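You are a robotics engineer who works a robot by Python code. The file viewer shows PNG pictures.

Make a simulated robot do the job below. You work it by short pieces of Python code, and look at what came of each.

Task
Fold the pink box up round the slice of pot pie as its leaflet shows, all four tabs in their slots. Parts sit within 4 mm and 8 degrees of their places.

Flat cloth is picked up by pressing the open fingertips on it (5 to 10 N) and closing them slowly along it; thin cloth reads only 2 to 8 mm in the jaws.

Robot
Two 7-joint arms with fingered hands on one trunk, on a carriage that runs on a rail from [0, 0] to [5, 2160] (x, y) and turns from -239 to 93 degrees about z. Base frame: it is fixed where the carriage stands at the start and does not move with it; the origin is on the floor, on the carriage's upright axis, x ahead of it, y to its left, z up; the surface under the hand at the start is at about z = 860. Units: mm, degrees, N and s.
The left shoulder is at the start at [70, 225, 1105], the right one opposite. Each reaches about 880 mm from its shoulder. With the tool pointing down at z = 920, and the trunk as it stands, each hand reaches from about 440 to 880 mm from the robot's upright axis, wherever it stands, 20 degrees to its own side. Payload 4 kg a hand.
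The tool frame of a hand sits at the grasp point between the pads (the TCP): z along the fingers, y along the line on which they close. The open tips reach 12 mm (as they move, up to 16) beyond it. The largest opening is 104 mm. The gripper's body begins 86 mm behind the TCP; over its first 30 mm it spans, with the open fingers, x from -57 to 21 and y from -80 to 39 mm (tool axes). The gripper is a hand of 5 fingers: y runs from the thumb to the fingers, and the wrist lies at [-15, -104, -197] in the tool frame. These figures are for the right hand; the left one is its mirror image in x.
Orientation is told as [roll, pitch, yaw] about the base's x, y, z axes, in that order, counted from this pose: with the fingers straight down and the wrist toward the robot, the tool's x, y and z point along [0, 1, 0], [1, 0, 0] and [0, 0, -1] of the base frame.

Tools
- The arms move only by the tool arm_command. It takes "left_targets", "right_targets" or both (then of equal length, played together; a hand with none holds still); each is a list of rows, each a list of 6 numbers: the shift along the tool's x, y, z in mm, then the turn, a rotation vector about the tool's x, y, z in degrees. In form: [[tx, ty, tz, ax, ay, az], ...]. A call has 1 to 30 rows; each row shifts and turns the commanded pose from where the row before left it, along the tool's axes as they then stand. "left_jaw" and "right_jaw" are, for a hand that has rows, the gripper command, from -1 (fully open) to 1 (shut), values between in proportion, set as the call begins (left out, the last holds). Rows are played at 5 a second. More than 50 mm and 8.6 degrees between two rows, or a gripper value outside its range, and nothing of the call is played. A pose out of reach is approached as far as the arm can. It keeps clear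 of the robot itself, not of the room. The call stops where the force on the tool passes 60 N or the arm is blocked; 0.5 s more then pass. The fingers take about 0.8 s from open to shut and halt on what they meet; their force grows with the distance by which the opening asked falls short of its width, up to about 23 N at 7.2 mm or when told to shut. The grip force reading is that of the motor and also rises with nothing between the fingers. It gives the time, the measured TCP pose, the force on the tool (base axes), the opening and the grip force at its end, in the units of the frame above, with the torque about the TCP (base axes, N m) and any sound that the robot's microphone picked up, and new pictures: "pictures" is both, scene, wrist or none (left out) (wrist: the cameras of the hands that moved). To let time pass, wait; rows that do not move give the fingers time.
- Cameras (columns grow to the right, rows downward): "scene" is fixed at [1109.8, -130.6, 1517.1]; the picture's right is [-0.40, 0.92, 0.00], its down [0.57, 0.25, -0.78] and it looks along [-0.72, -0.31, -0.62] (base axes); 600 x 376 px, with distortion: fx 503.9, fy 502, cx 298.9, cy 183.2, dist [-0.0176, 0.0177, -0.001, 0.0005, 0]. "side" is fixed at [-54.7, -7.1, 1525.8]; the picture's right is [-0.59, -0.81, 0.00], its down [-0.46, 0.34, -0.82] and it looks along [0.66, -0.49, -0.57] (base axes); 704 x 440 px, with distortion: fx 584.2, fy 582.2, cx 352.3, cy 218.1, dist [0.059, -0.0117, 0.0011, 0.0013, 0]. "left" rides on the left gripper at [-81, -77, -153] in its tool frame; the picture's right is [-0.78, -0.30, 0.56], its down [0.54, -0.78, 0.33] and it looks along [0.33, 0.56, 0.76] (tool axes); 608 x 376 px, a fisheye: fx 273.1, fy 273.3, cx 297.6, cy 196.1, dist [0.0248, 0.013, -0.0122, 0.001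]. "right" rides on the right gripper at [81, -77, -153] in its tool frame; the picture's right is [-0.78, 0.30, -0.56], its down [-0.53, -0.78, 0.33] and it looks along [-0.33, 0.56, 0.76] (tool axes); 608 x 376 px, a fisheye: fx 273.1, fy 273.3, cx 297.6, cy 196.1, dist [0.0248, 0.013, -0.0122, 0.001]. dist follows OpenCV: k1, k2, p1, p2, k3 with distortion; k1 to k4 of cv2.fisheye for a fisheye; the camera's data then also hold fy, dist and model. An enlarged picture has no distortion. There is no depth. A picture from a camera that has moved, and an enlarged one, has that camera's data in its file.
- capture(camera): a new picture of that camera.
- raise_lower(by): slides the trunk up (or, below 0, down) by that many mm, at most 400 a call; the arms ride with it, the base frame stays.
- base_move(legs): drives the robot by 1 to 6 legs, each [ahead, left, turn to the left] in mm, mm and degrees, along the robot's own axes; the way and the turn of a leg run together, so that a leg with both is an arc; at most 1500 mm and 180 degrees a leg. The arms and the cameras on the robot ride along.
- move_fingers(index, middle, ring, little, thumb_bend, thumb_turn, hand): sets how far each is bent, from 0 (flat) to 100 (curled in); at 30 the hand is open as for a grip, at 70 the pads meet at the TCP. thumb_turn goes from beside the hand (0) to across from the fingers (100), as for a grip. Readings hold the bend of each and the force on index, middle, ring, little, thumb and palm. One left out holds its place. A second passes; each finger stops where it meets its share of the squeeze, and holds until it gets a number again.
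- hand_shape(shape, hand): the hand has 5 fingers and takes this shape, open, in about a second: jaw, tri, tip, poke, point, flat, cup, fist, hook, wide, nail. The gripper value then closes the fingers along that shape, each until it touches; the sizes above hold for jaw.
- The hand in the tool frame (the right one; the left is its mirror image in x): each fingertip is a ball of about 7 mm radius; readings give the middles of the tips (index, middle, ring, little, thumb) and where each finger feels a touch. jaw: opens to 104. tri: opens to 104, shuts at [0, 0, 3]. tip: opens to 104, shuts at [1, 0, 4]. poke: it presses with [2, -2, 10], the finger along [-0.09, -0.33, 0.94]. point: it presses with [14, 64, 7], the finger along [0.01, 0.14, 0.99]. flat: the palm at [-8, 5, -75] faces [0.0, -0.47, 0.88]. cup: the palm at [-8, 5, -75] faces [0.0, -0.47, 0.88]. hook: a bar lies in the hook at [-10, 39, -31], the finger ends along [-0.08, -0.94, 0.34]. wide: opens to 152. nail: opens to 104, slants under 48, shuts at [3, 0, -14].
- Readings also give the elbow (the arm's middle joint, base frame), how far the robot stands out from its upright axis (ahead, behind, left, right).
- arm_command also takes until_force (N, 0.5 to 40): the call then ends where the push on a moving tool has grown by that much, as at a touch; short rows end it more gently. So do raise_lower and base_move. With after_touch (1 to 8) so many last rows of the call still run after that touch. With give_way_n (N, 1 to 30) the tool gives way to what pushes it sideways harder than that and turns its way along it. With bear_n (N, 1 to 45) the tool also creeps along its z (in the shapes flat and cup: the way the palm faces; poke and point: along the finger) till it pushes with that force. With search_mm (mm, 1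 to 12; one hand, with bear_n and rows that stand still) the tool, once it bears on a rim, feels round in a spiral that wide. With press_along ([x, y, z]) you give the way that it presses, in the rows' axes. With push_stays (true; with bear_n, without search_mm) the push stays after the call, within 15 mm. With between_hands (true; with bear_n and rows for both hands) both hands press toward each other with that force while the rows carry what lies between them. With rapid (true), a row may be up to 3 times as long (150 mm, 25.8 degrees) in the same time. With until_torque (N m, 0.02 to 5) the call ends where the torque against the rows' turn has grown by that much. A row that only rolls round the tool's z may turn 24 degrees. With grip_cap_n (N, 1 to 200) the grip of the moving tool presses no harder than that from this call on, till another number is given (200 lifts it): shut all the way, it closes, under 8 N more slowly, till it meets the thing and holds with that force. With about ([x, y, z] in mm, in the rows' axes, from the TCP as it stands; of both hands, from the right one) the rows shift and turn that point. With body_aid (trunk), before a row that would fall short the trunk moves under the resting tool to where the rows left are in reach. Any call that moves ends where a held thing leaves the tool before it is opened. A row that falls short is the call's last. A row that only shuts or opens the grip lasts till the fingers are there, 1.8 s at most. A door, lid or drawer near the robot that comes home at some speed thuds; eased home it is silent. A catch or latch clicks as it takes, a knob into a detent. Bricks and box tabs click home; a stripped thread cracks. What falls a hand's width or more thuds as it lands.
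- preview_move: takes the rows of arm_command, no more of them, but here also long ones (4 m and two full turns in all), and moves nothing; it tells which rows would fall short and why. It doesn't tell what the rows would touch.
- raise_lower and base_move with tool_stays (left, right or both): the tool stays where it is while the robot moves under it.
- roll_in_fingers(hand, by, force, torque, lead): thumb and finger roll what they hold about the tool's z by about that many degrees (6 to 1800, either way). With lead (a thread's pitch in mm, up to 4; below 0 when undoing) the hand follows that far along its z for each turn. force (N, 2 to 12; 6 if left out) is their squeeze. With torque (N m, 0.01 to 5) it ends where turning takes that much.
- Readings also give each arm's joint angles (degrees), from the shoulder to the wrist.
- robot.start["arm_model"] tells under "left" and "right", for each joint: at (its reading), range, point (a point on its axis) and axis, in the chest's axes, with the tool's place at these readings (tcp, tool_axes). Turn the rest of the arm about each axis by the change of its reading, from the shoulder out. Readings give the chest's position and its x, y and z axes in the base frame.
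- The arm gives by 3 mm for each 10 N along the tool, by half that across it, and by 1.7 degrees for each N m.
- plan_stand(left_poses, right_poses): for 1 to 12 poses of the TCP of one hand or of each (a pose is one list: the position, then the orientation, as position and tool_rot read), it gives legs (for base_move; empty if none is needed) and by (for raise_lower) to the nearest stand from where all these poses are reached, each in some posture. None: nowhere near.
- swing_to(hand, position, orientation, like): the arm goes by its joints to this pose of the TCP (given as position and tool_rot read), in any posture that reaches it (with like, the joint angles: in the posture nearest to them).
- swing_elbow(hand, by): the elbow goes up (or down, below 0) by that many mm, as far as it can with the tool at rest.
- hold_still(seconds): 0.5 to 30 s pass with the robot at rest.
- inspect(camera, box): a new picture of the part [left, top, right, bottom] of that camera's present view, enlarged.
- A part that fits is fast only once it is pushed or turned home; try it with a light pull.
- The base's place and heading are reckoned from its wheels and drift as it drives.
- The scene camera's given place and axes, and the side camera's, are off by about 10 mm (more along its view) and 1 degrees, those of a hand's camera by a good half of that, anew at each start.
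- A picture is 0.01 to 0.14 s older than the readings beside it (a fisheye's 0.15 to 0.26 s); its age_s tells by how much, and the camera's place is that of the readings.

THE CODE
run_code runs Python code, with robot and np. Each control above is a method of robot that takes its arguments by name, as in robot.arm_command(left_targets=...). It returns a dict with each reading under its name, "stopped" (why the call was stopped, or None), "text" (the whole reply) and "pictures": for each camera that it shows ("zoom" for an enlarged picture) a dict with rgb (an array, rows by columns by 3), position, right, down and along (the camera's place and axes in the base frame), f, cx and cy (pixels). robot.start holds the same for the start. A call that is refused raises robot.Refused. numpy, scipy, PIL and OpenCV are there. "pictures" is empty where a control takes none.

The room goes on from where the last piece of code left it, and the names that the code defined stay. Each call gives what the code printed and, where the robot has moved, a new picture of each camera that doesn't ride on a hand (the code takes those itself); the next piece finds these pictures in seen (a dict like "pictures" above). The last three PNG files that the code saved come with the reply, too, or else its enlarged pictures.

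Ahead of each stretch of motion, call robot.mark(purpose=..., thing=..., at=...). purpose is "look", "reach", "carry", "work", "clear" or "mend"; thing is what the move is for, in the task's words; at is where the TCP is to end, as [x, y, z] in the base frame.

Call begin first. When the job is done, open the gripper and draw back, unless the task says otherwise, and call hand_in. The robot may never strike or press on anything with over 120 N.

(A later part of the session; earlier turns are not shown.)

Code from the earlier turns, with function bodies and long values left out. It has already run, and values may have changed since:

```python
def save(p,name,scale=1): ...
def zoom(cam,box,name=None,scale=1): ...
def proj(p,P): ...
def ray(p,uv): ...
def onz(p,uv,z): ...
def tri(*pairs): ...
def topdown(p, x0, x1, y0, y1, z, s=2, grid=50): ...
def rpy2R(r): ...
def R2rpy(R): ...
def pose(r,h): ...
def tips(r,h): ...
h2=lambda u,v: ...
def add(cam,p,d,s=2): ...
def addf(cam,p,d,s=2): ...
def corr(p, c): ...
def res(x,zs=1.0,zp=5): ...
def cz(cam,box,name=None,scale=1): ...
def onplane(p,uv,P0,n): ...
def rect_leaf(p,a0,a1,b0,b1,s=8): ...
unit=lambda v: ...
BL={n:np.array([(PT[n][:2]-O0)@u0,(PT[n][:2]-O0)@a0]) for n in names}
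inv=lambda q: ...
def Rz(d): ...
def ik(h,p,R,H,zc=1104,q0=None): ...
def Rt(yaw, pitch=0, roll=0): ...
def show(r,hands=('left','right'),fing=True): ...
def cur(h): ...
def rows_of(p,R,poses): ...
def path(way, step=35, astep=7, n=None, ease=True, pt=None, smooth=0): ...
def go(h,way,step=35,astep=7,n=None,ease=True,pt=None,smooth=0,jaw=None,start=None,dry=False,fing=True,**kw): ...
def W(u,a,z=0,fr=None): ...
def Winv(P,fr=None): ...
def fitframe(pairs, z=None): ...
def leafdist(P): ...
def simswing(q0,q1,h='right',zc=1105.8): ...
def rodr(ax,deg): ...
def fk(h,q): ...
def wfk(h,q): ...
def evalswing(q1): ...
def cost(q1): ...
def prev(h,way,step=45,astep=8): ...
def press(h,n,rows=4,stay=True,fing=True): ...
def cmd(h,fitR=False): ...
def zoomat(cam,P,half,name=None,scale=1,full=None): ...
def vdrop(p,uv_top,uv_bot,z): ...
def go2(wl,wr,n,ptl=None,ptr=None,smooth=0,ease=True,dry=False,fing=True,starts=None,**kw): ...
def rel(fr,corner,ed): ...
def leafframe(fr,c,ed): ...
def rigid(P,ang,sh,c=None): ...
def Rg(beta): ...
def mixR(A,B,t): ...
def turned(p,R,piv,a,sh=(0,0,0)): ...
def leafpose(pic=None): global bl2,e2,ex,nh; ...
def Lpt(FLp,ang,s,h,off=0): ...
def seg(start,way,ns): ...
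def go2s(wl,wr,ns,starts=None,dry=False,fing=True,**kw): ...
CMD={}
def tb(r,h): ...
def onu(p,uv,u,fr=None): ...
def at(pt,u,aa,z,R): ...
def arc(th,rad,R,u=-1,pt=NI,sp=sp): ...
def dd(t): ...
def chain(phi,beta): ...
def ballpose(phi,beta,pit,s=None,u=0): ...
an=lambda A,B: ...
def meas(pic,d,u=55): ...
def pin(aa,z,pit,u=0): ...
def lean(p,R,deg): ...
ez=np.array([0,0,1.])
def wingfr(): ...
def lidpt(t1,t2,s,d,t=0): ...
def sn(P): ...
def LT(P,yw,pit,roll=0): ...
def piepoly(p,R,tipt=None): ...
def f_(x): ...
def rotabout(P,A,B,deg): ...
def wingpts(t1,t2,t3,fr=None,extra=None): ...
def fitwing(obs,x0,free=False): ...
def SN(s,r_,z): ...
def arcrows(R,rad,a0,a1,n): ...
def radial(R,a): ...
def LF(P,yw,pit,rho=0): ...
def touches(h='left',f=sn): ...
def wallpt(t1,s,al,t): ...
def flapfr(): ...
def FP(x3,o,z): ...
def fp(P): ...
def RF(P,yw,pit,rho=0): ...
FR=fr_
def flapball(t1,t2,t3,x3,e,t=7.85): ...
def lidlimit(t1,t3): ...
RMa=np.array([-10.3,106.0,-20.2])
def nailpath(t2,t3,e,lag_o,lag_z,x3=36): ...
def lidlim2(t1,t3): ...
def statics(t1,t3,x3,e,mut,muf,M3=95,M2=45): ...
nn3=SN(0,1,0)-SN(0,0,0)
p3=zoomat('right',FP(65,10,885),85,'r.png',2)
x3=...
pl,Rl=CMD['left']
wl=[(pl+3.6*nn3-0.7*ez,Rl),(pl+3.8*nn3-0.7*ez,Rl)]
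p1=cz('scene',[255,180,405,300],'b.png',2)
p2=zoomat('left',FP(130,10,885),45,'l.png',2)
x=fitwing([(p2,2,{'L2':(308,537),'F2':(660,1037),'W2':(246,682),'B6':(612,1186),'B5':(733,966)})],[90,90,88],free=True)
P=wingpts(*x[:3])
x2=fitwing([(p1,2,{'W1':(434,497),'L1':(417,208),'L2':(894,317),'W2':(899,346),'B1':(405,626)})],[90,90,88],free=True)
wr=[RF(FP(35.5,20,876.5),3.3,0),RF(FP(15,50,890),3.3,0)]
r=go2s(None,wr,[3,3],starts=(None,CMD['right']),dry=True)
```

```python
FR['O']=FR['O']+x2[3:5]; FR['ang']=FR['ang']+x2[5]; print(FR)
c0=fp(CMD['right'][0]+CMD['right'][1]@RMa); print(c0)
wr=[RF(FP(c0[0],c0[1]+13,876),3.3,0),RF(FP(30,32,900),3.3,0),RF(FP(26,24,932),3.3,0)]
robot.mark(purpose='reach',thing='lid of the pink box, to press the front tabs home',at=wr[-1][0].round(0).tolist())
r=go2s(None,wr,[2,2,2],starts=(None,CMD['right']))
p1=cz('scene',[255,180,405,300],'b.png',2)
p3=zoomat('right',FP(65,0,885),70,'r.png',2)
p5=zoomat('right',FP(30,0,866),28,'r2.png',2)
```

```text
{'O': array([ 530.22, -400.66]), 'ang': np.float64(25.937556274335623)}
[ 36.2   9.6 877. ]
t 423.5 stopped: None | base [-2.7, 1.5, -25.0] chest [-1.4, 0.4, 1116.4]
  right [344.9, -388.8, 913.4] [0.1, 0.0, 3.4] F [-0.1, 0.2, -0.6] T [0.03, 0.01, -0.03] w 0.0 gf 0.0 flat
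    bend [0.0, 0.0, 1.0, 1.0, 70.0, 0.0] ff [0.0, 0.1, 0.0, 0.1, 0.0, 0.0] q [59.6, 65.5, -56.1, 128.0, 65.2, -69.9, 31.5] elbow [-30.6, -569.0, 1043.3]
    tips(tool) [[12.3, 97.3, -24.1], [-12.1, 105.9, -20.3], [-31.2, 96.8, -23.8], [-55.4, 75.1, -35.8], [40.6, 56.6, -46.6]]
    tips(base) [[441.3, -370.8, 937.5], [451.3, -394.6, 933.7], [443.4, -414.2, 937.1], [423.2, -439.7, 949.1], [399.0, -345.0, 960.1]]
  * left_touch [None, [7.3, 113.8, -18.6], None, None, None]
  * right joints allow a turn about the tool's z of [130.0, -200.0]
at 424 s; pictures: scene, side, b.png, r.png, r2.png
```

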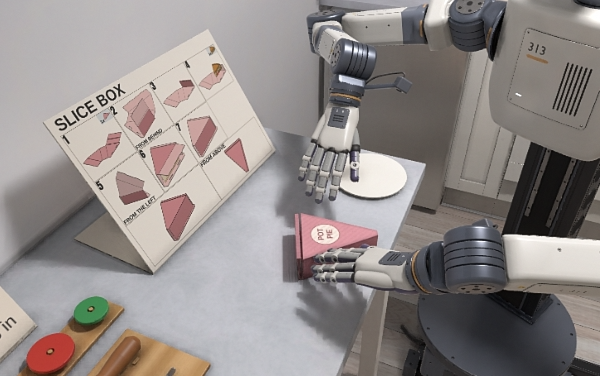

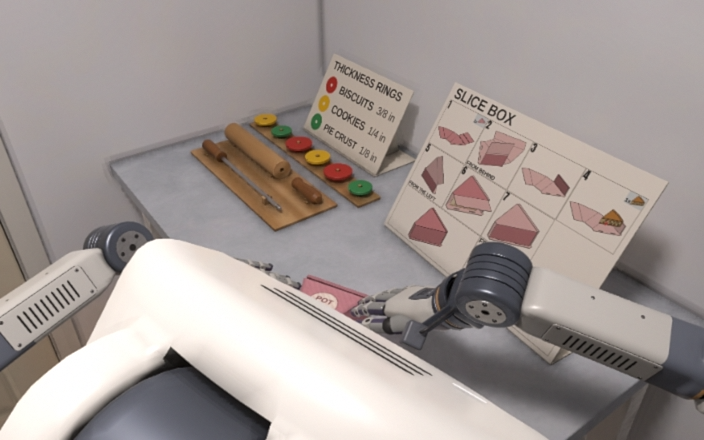

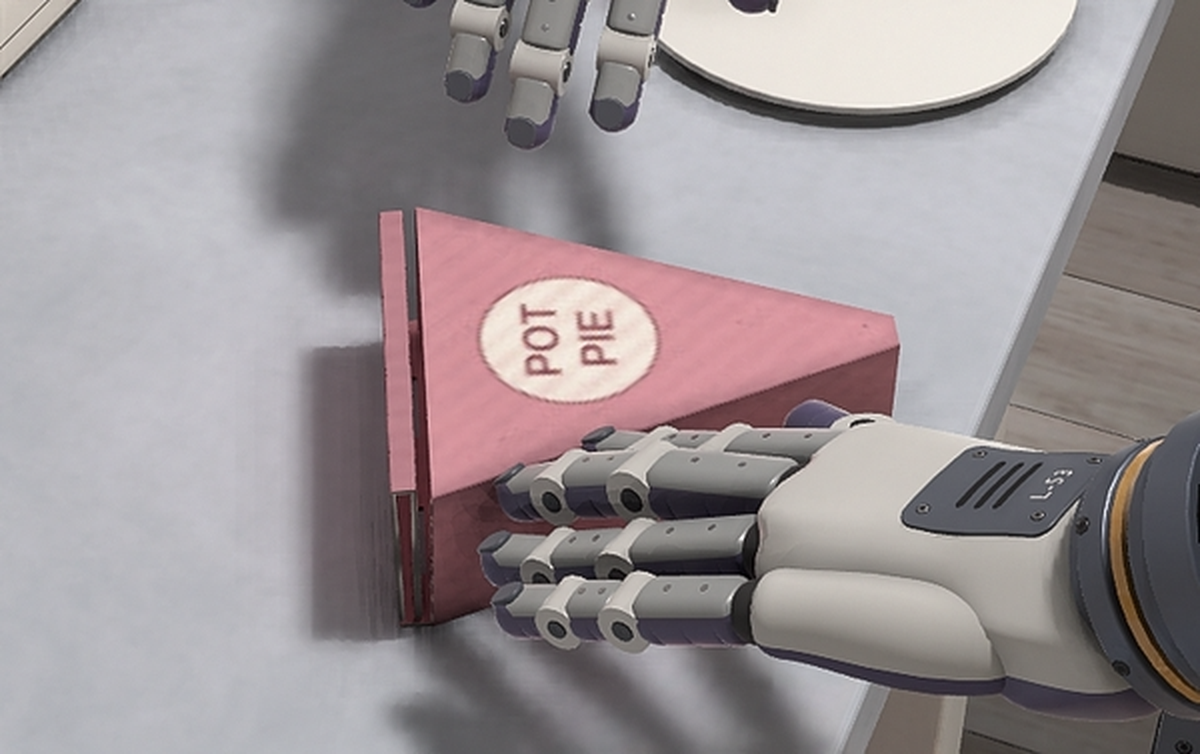

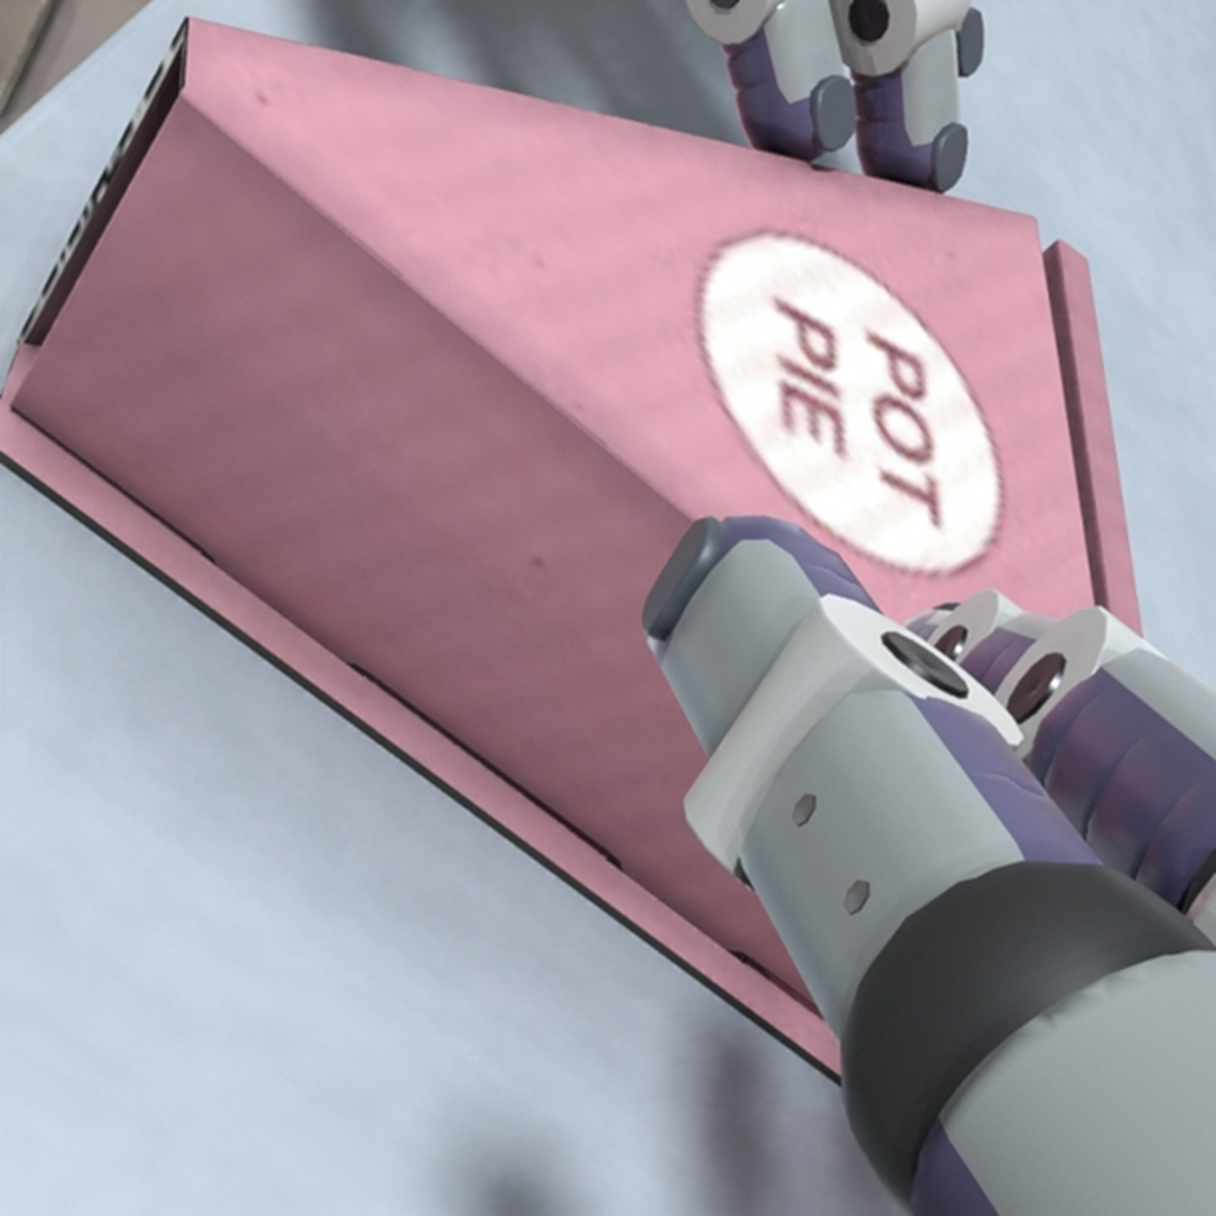

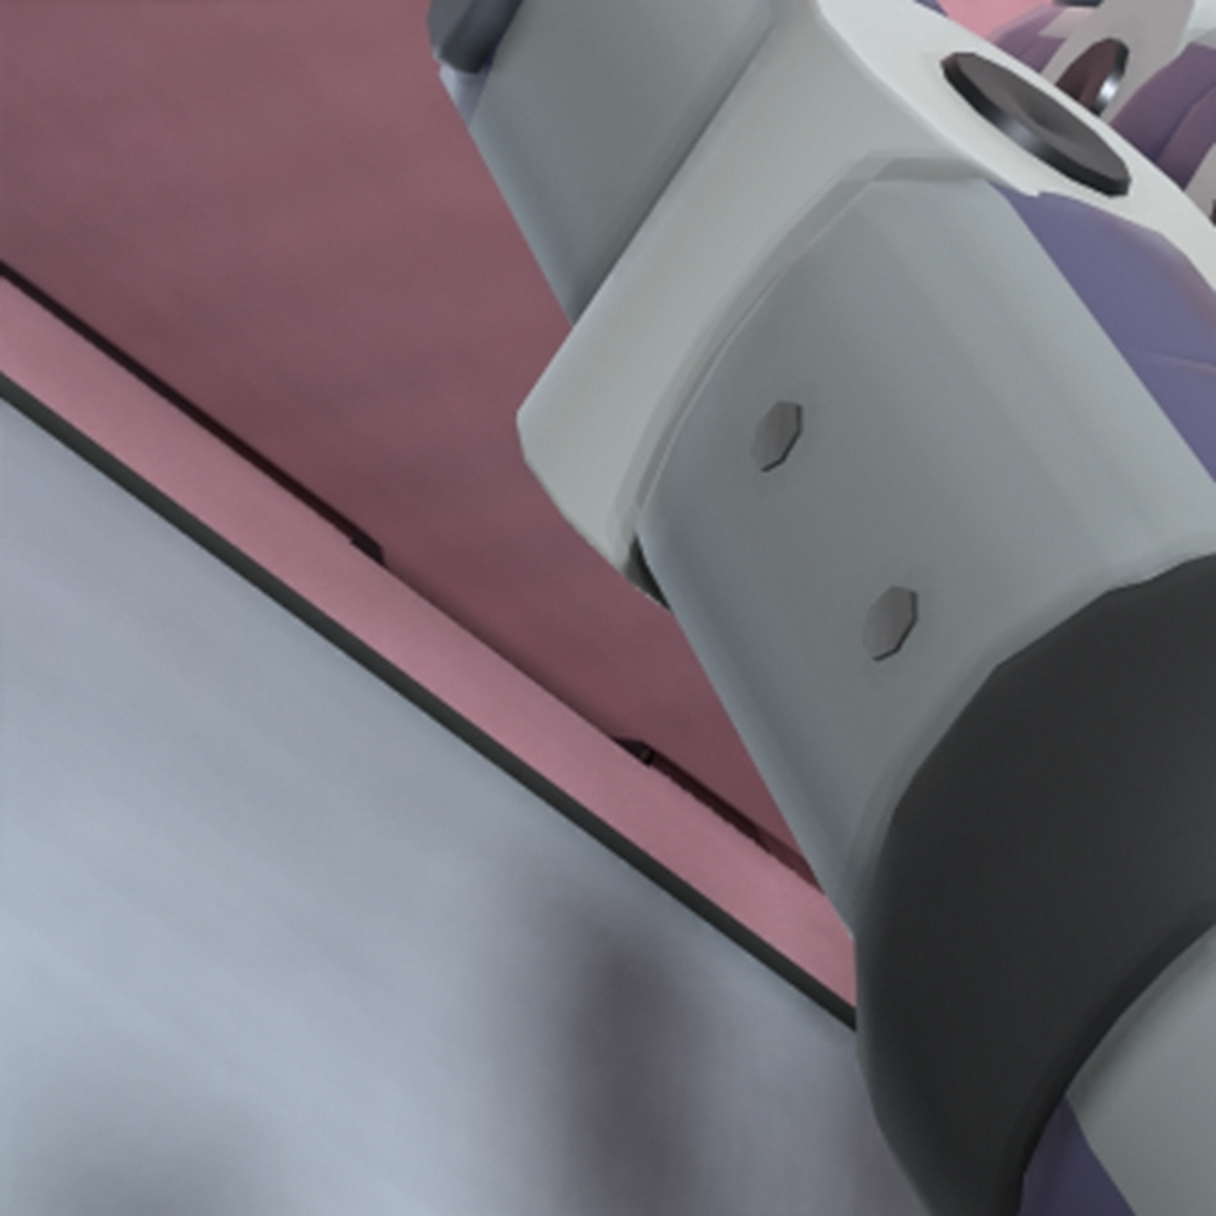

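```python
p6=cz('scene',[283,248,323,286],'b2.png',2)
p7=cz('scene',[280,205,320,250],'b3.png',2)
p8=zoomat('left',FP(90,-30,890),75,'l.png',2)
print({k:v for k,v in BL.items()})
```

```text
{'A1': array([  54.7 , -103.51]), 'B1': array([55.69,  0.08]), 'B2': array([55.86,  8.34]), 'B3': array([-59.95,  -0.08]), 'B4': array([-63.34,  11.15]), 'B5': array([-12.62, 141.01]), 'B6': array([  5.12, 138.24]), 'F1': array([204.78, 146.45]), 'F2': array([ 80.1 , 206.72]), 'L1': array([184.29, 102.46]), 'L2': array([ 58.63, 163.11]), 'S1': array([25.99,  5.87]), 'S2': array([-25.99,   5.93]), 'S3': array([-42.67,  41.15]), 'S4': array([-19.14, 101.56]), 'W1': array([102.35,  26.63]), 'W2': array([ 51.52, 156.37])}
at 424 s; pictures: b2.png, b3.png, l.png
```

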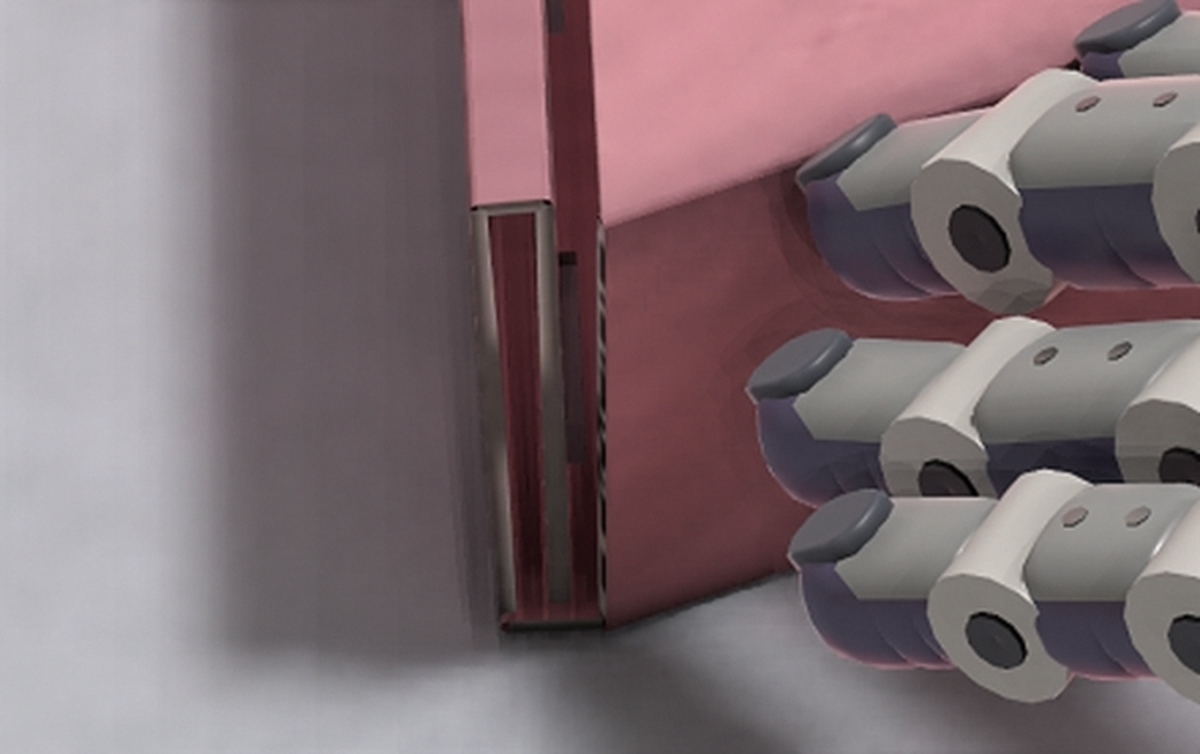

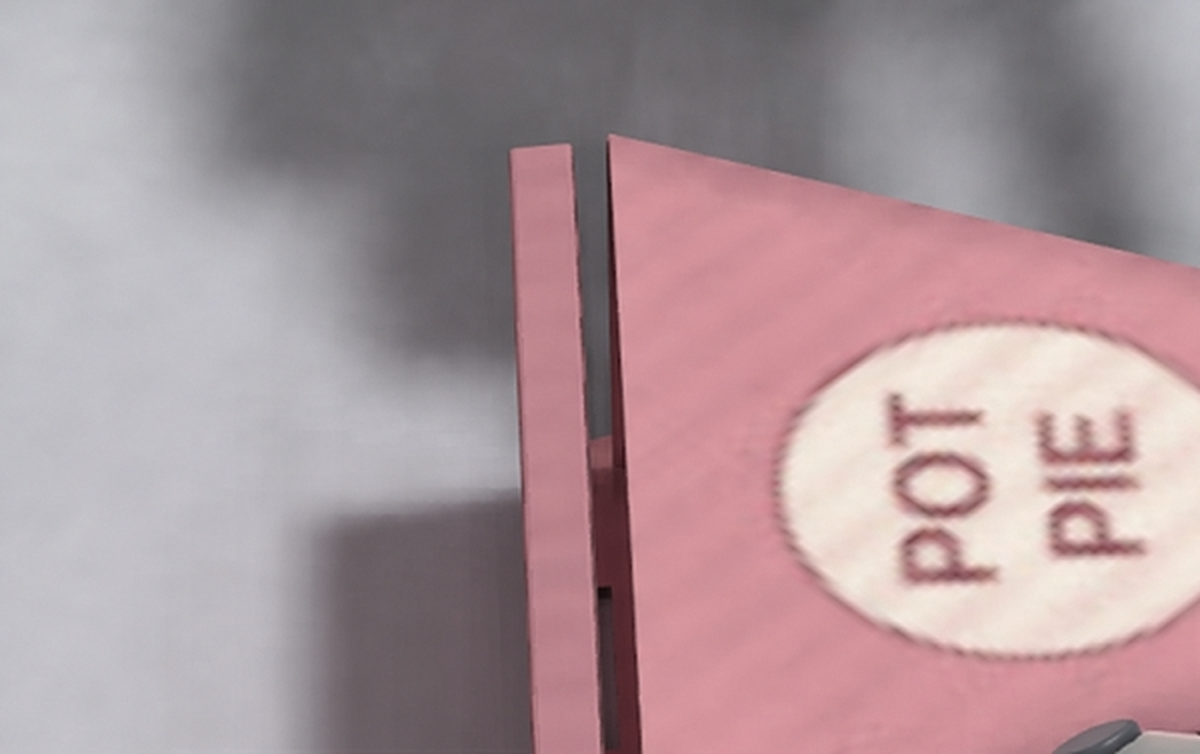

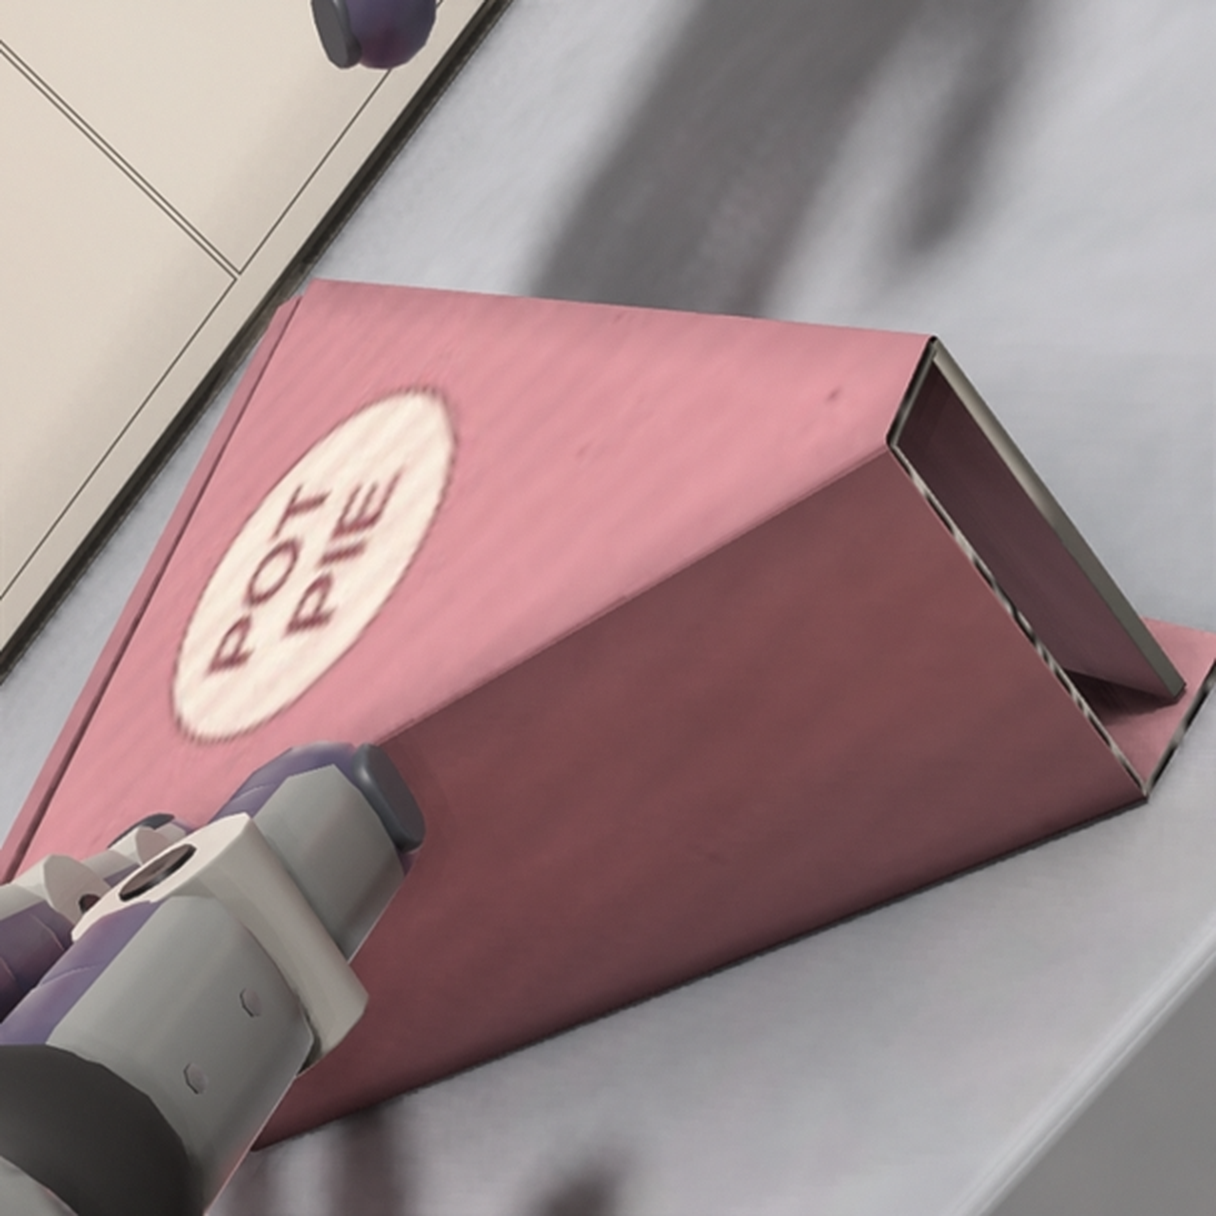

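```python
p9=cz('scene',[296,272,312,283],'b4.png',2)
meas(p6,{'ob':(508,624),'ot':(481,210),'it':(545,207),'ib':(560,602)},u=55.7)
meas(p6,{'ib':(560,602),'basetop':(560,617),'basebot':(560,631)},u=55.7)
meas(p6,{'ib':(560,602),'it':(545,207)},u=54.7)
print(Winv(onz(p6,h2(568,252),863)),Winv(onz(p6,h2(575,463),863)))
```

```text
{'ob': [-0.4, 863.1], 'ot': [-1.9, 914.0], 'it': [3.4, 914.1], 'ib': [4.1, 865.6]}
[np.float64(88.3), np.float64(179.2), np.float64(269.1)]
{'ib': [4.1, 865.6], 'basetop': [4.1, 863.7], 'basebot': [4.1, 862.0]}
[np.float64(270.6), np.float64(270.6)]
{'ib': [4.1, 864.5], 'it': [3.4, 913.0]}
[np.float64(89.1)]
[ 12.97   6.53 863.  ] [ 37.74   6.11 863.  ]
at 424 s; pictures: b4.png
```

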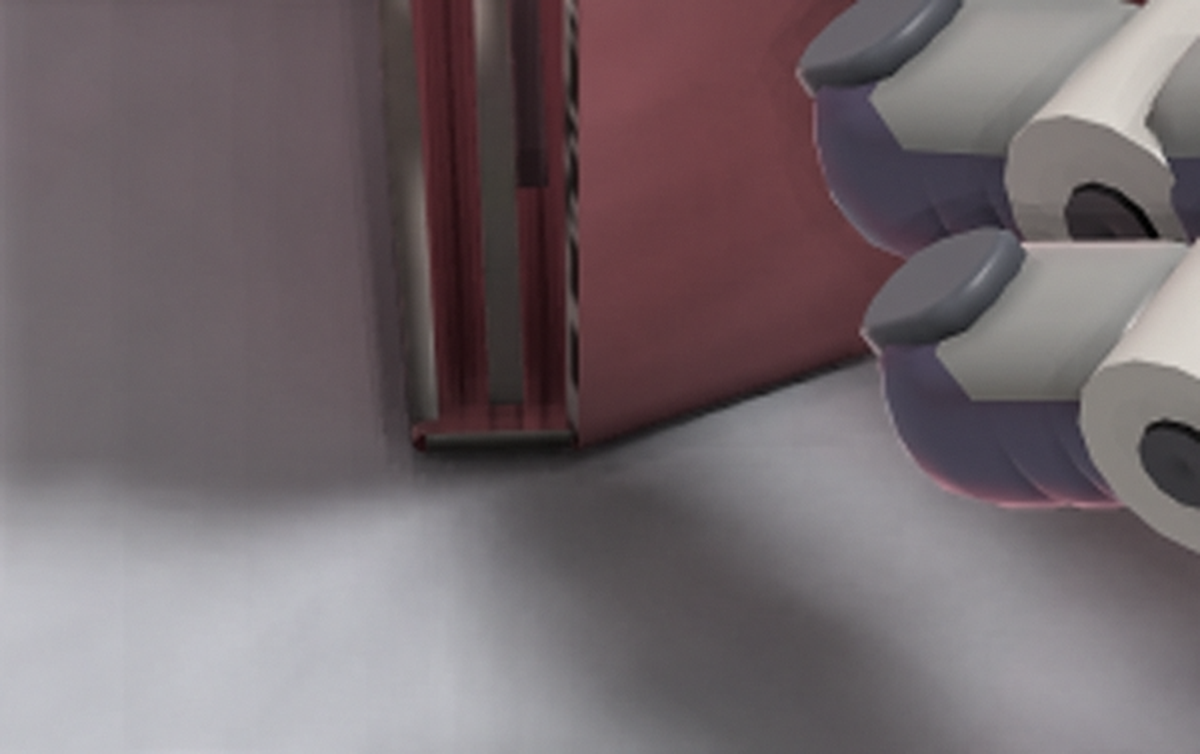

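```python
pl,Rl=CMD['left']; pr,Rr=CMD['right']
wl=[(pl+14*ez,Rl),(pl+45*ez+5*nn3,Rl),(pl+110*ez+np.array([10,70,0]),Rl)]
wr=[(pr+np.array([-3,-3,8]),Rr),(pr+np.array([-10,-20,35]),Rr),(pr+np.array([-20,-70,85]),Rr)]
r=go2s(wl,wr,[2,2,3],starts=(CMD['left'],CMD['right']),dry=True)
if 'every row is in reach' in r['text']:
    robot.mark(purpose='clear',thing='pink box',at=wl[-1][0].round(0).tolist())
    r=go2s(wl,wr,[2,2,3],starts=(CMD['left'],CMD['right']),left_jaw=-1,right_jaw=-1)
    p1=cz('scene',[255,180,405,300],'b.png',2)
    p3=zoomat('right',FP(65,-10,885),60,'r.png',2)
    p8=zoomat('left',FP(70,-40,890),50,'l.png',2)
```

```text
every row is in reach
left fingertips at the last pose, as now bent (base frame): [[556.0, -261.0, 1012.0], [576.0, -276.0, 1010.0], [599.0, -272.0, 1011.0], [626.0, -258.0, 1027.0], [539.0, -212.0, 1028.0]]
right fingertips at the last pose, as now bent (base frame): [[420.0, -442.0, 1023.0], [431.0, -465.0, 1018.0], [423.0, -486.0, 1022.0], [402.0, -511.0, 1034.0], [379.0, -417.0, 1046.0]]
t 426.2 stopped: None | base [-2.7, 1.5, -25.0] chest [0.1, 0.7, 1113.4]
  left [596.6, -171.6, 979.1] [4.6, -5.9, -107.0] F [0.5, 0.3, 0.1] T [0.02, 0.0, 0.01] w 96.0 gf 0.1 flat
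    bend [0.0, 0.0, 1.0, 0.0, 32.0, 0.0] ff [0.0, 0.0, 0.1, 0.0, 0.0, 0.1] q [83.9, 36.4, -71.1, 80.6, 107.0, -68.5, -42.7] elbow [495.0, 226.5, 1088.4]
    tips(tool) [[-11.9, 95.6, -25.0], [10.4, 106.2, -19.5], [31.4, 95.6, -20.4], [54.9, 76.7, -36.6], [-41.5, 57.0, -47.1]]
    tips(base) [[556.3, -256.1, 1012.8], [574.7, -273.2, 1010.2], [597.9, -269.0, 1011.7], [625.0, -255.7, 1027.7], [538.2, -208.3, 1028.3]]
  right [324.9, -460.1, 998.5] [0.1, 0.0, 3.4] F [0.0, 0.4, -0.1] T [0.0, -0.04, 0.02] w 0.0 gf 0.1 flat
    bend [0.0, 0.0, 1.0, 1.0, 70.0, 0.0] ff [0.0, 0.0, 0.0, 0.1, 0.0, 0.1] q [67.2, 72.8, -47.8, 120.3, 83.8, -75.5, 17.2] elbow [-67.9, -569.0, 1079.3]
    tips(tool) [[12.3, 97.3, -24.1], [-12.1, 105.9, -20.3], [-31.2, 96.8, -23.8], [-55.4, 75.1, -35.8], [40.6, 56.6, -46.6]]
    tips(base) [[421.3, -442.1, 1022.6], [431.3, -465.9, 1018.8], [423.4, -485.5, 1022.2], [403.2, -511.0, 1034.2], [379.0, -416.3, 1045.2]]
  * left joints allow a turn about the tool's z of [120.0, -220.0]
  * right joints allow a turn about the tool's z of [160.0, -180.0]
at 426 s; pictures: scene, side, b.png, r.png, l.png
```

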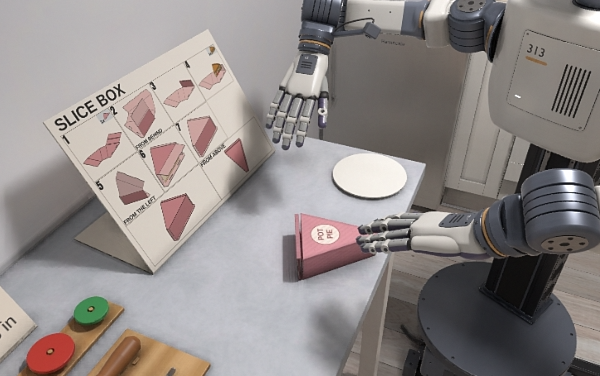

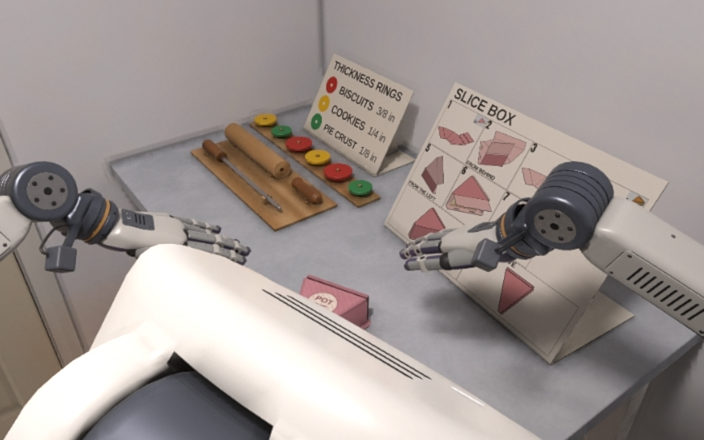

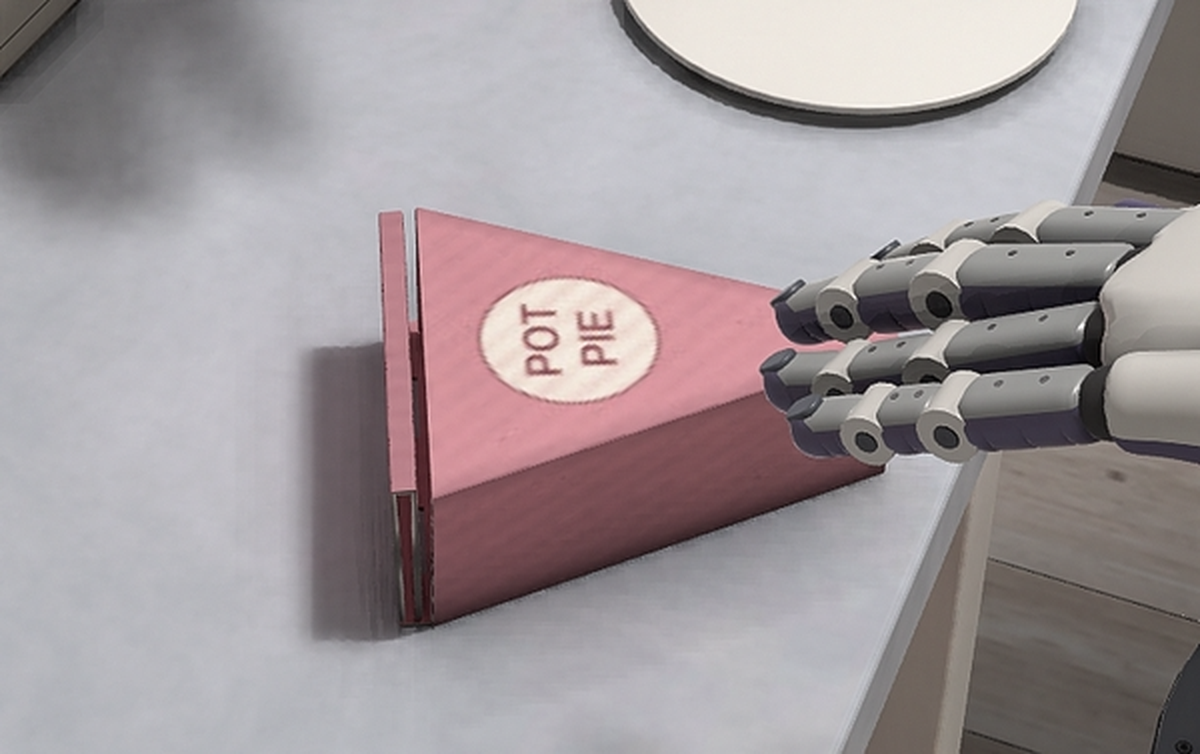

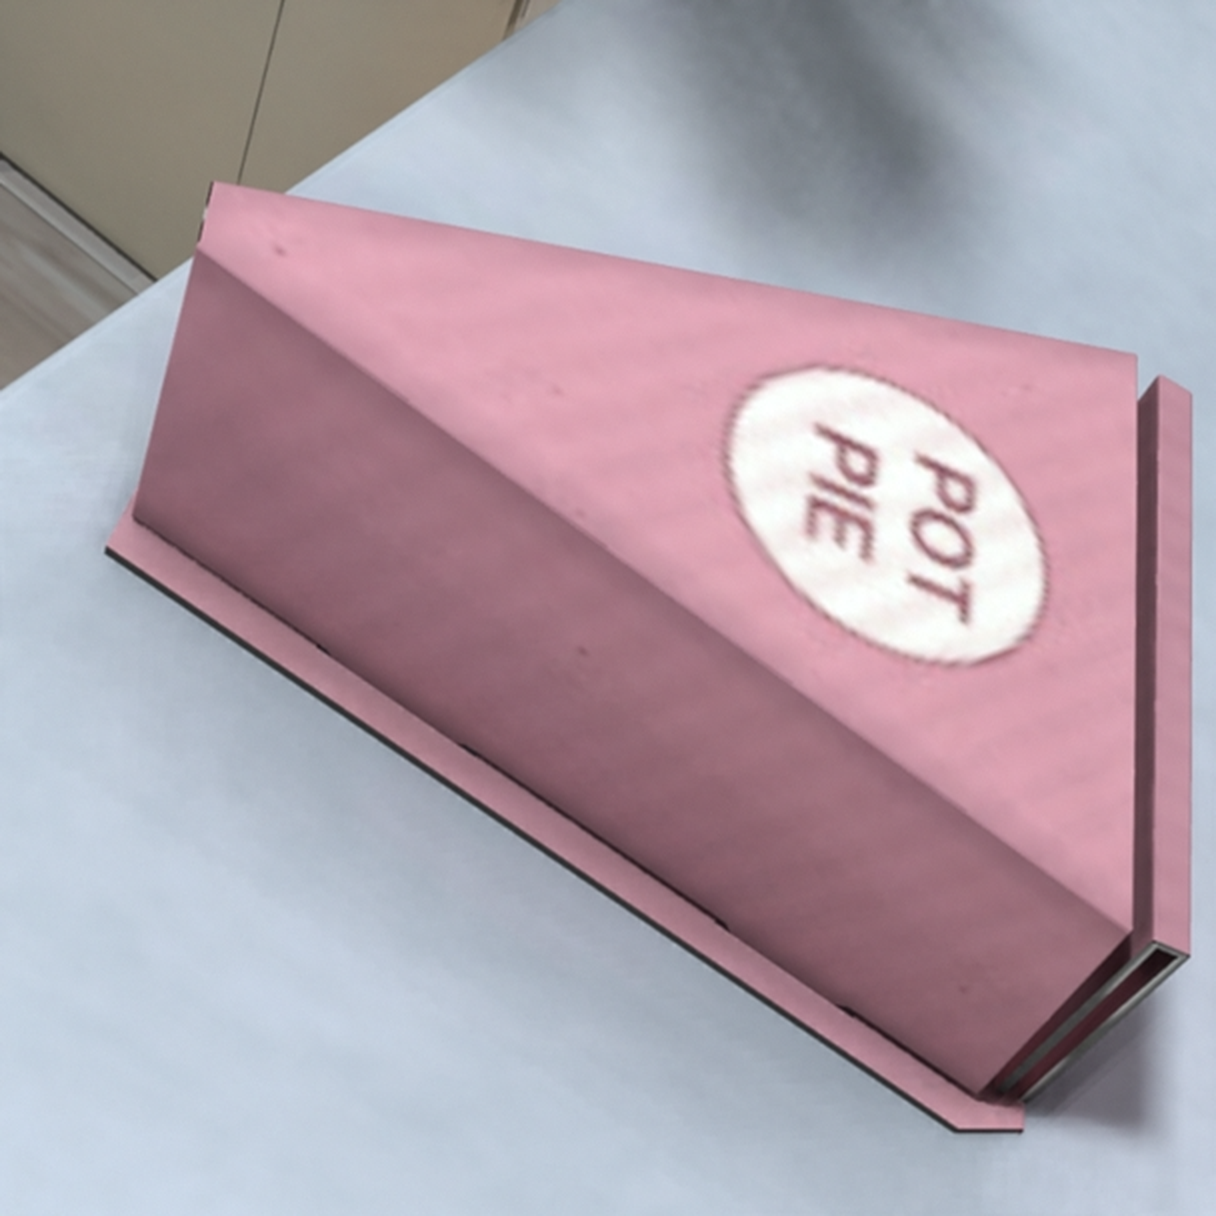

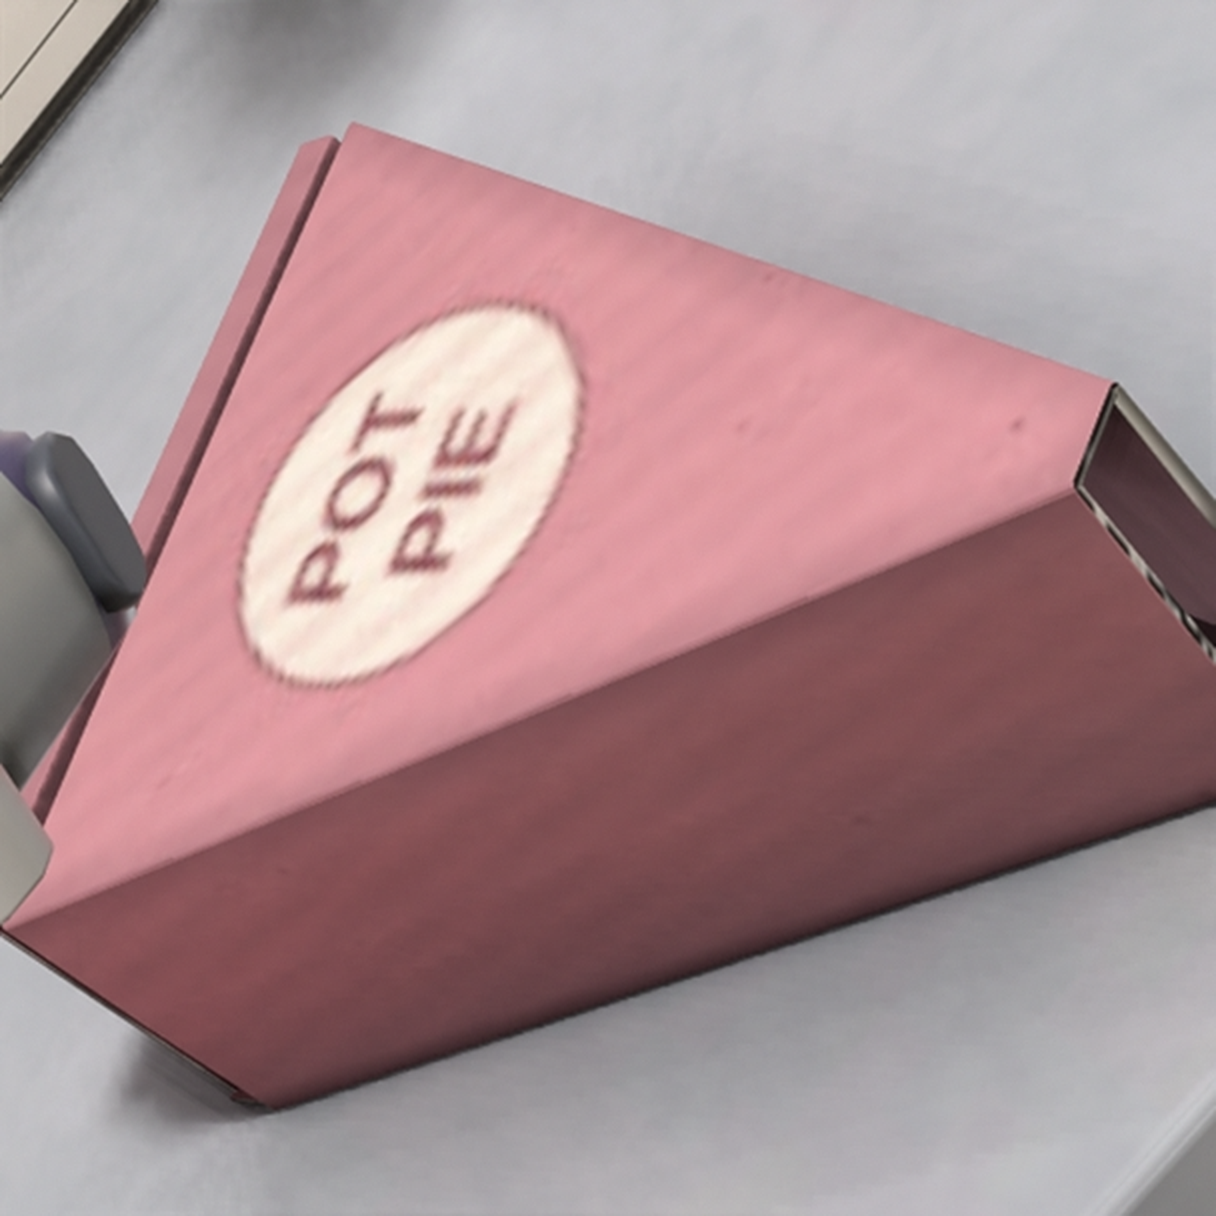

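```python
r=robot.hold_still(seconds=6); print(r['text'][-300:]); print({k:v for k,v in r.items() if 'heard' in k})
p6=cz('scene',[283,248,323,286],'b2.png',2)
p5=zoomat('right',FP(5,-3,880),22,'r2.png',2)
pl_=cz('scene',[40,20,290,280],'leaf.png',2)
pb=cz('scene',[255,180,405,300])
x2=fitwing([(pb,2,{'W1':(434,497),'L1':(417,208),'B1':(405,626),'B6':(884,472)})],[90,90,88],free=True)
import cv2
a=cv2.cvtColor(p1['rgb'],cv2.COLOR_RGB2GRAY).astype(np.float32); b=cv2.cvtColor(pb['rgb'],cv2.COLOR_RGB2GRAY).astype(np.float32)
print(a.shape,b.shape)
for nm,(u,v) in {'L1':(417,208),'W1':(434,497),'wall':(392,212)}.items():
    if a.shape==b.shape:
        s=(slice(v//2-16,v//2+16),slice(u//2-16,u//2+16)); print(nm,np.round(cv2.phaseCorrelate(a[s].copy(),b[s].copy())[0],2))
```

```text
20.4, 83.8, -75.5, 17.3]
right_elbow: [-67.9, -569.0, 1079.3]
trunk travel left (down, up): [-609.0, 331.0]
robot x, y, heading: [-2.7, 1.5, -25.0]
stands out: [684.0, 1107.0, 2216.0, 621.0]
chest position: [0.3, 0.7, 1113.4]
chest axes: [[0.908, -0.4189, 0.0], [0.4189, 0.908, 0.0], [0.0, 0.0, 1.0]]
{}
angles [89.9 89.3 88.  -0.   0.  -0. ] res [0.1 0.  0.3 0.5]
(377, 600) (377, 600)
L1 [0.02 0.03]
W1 [-0.01  0.01]
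wall [0.01 0.02]
at 432 s; pictures: scene, side, b2.png, r2.png, leaf.png
```

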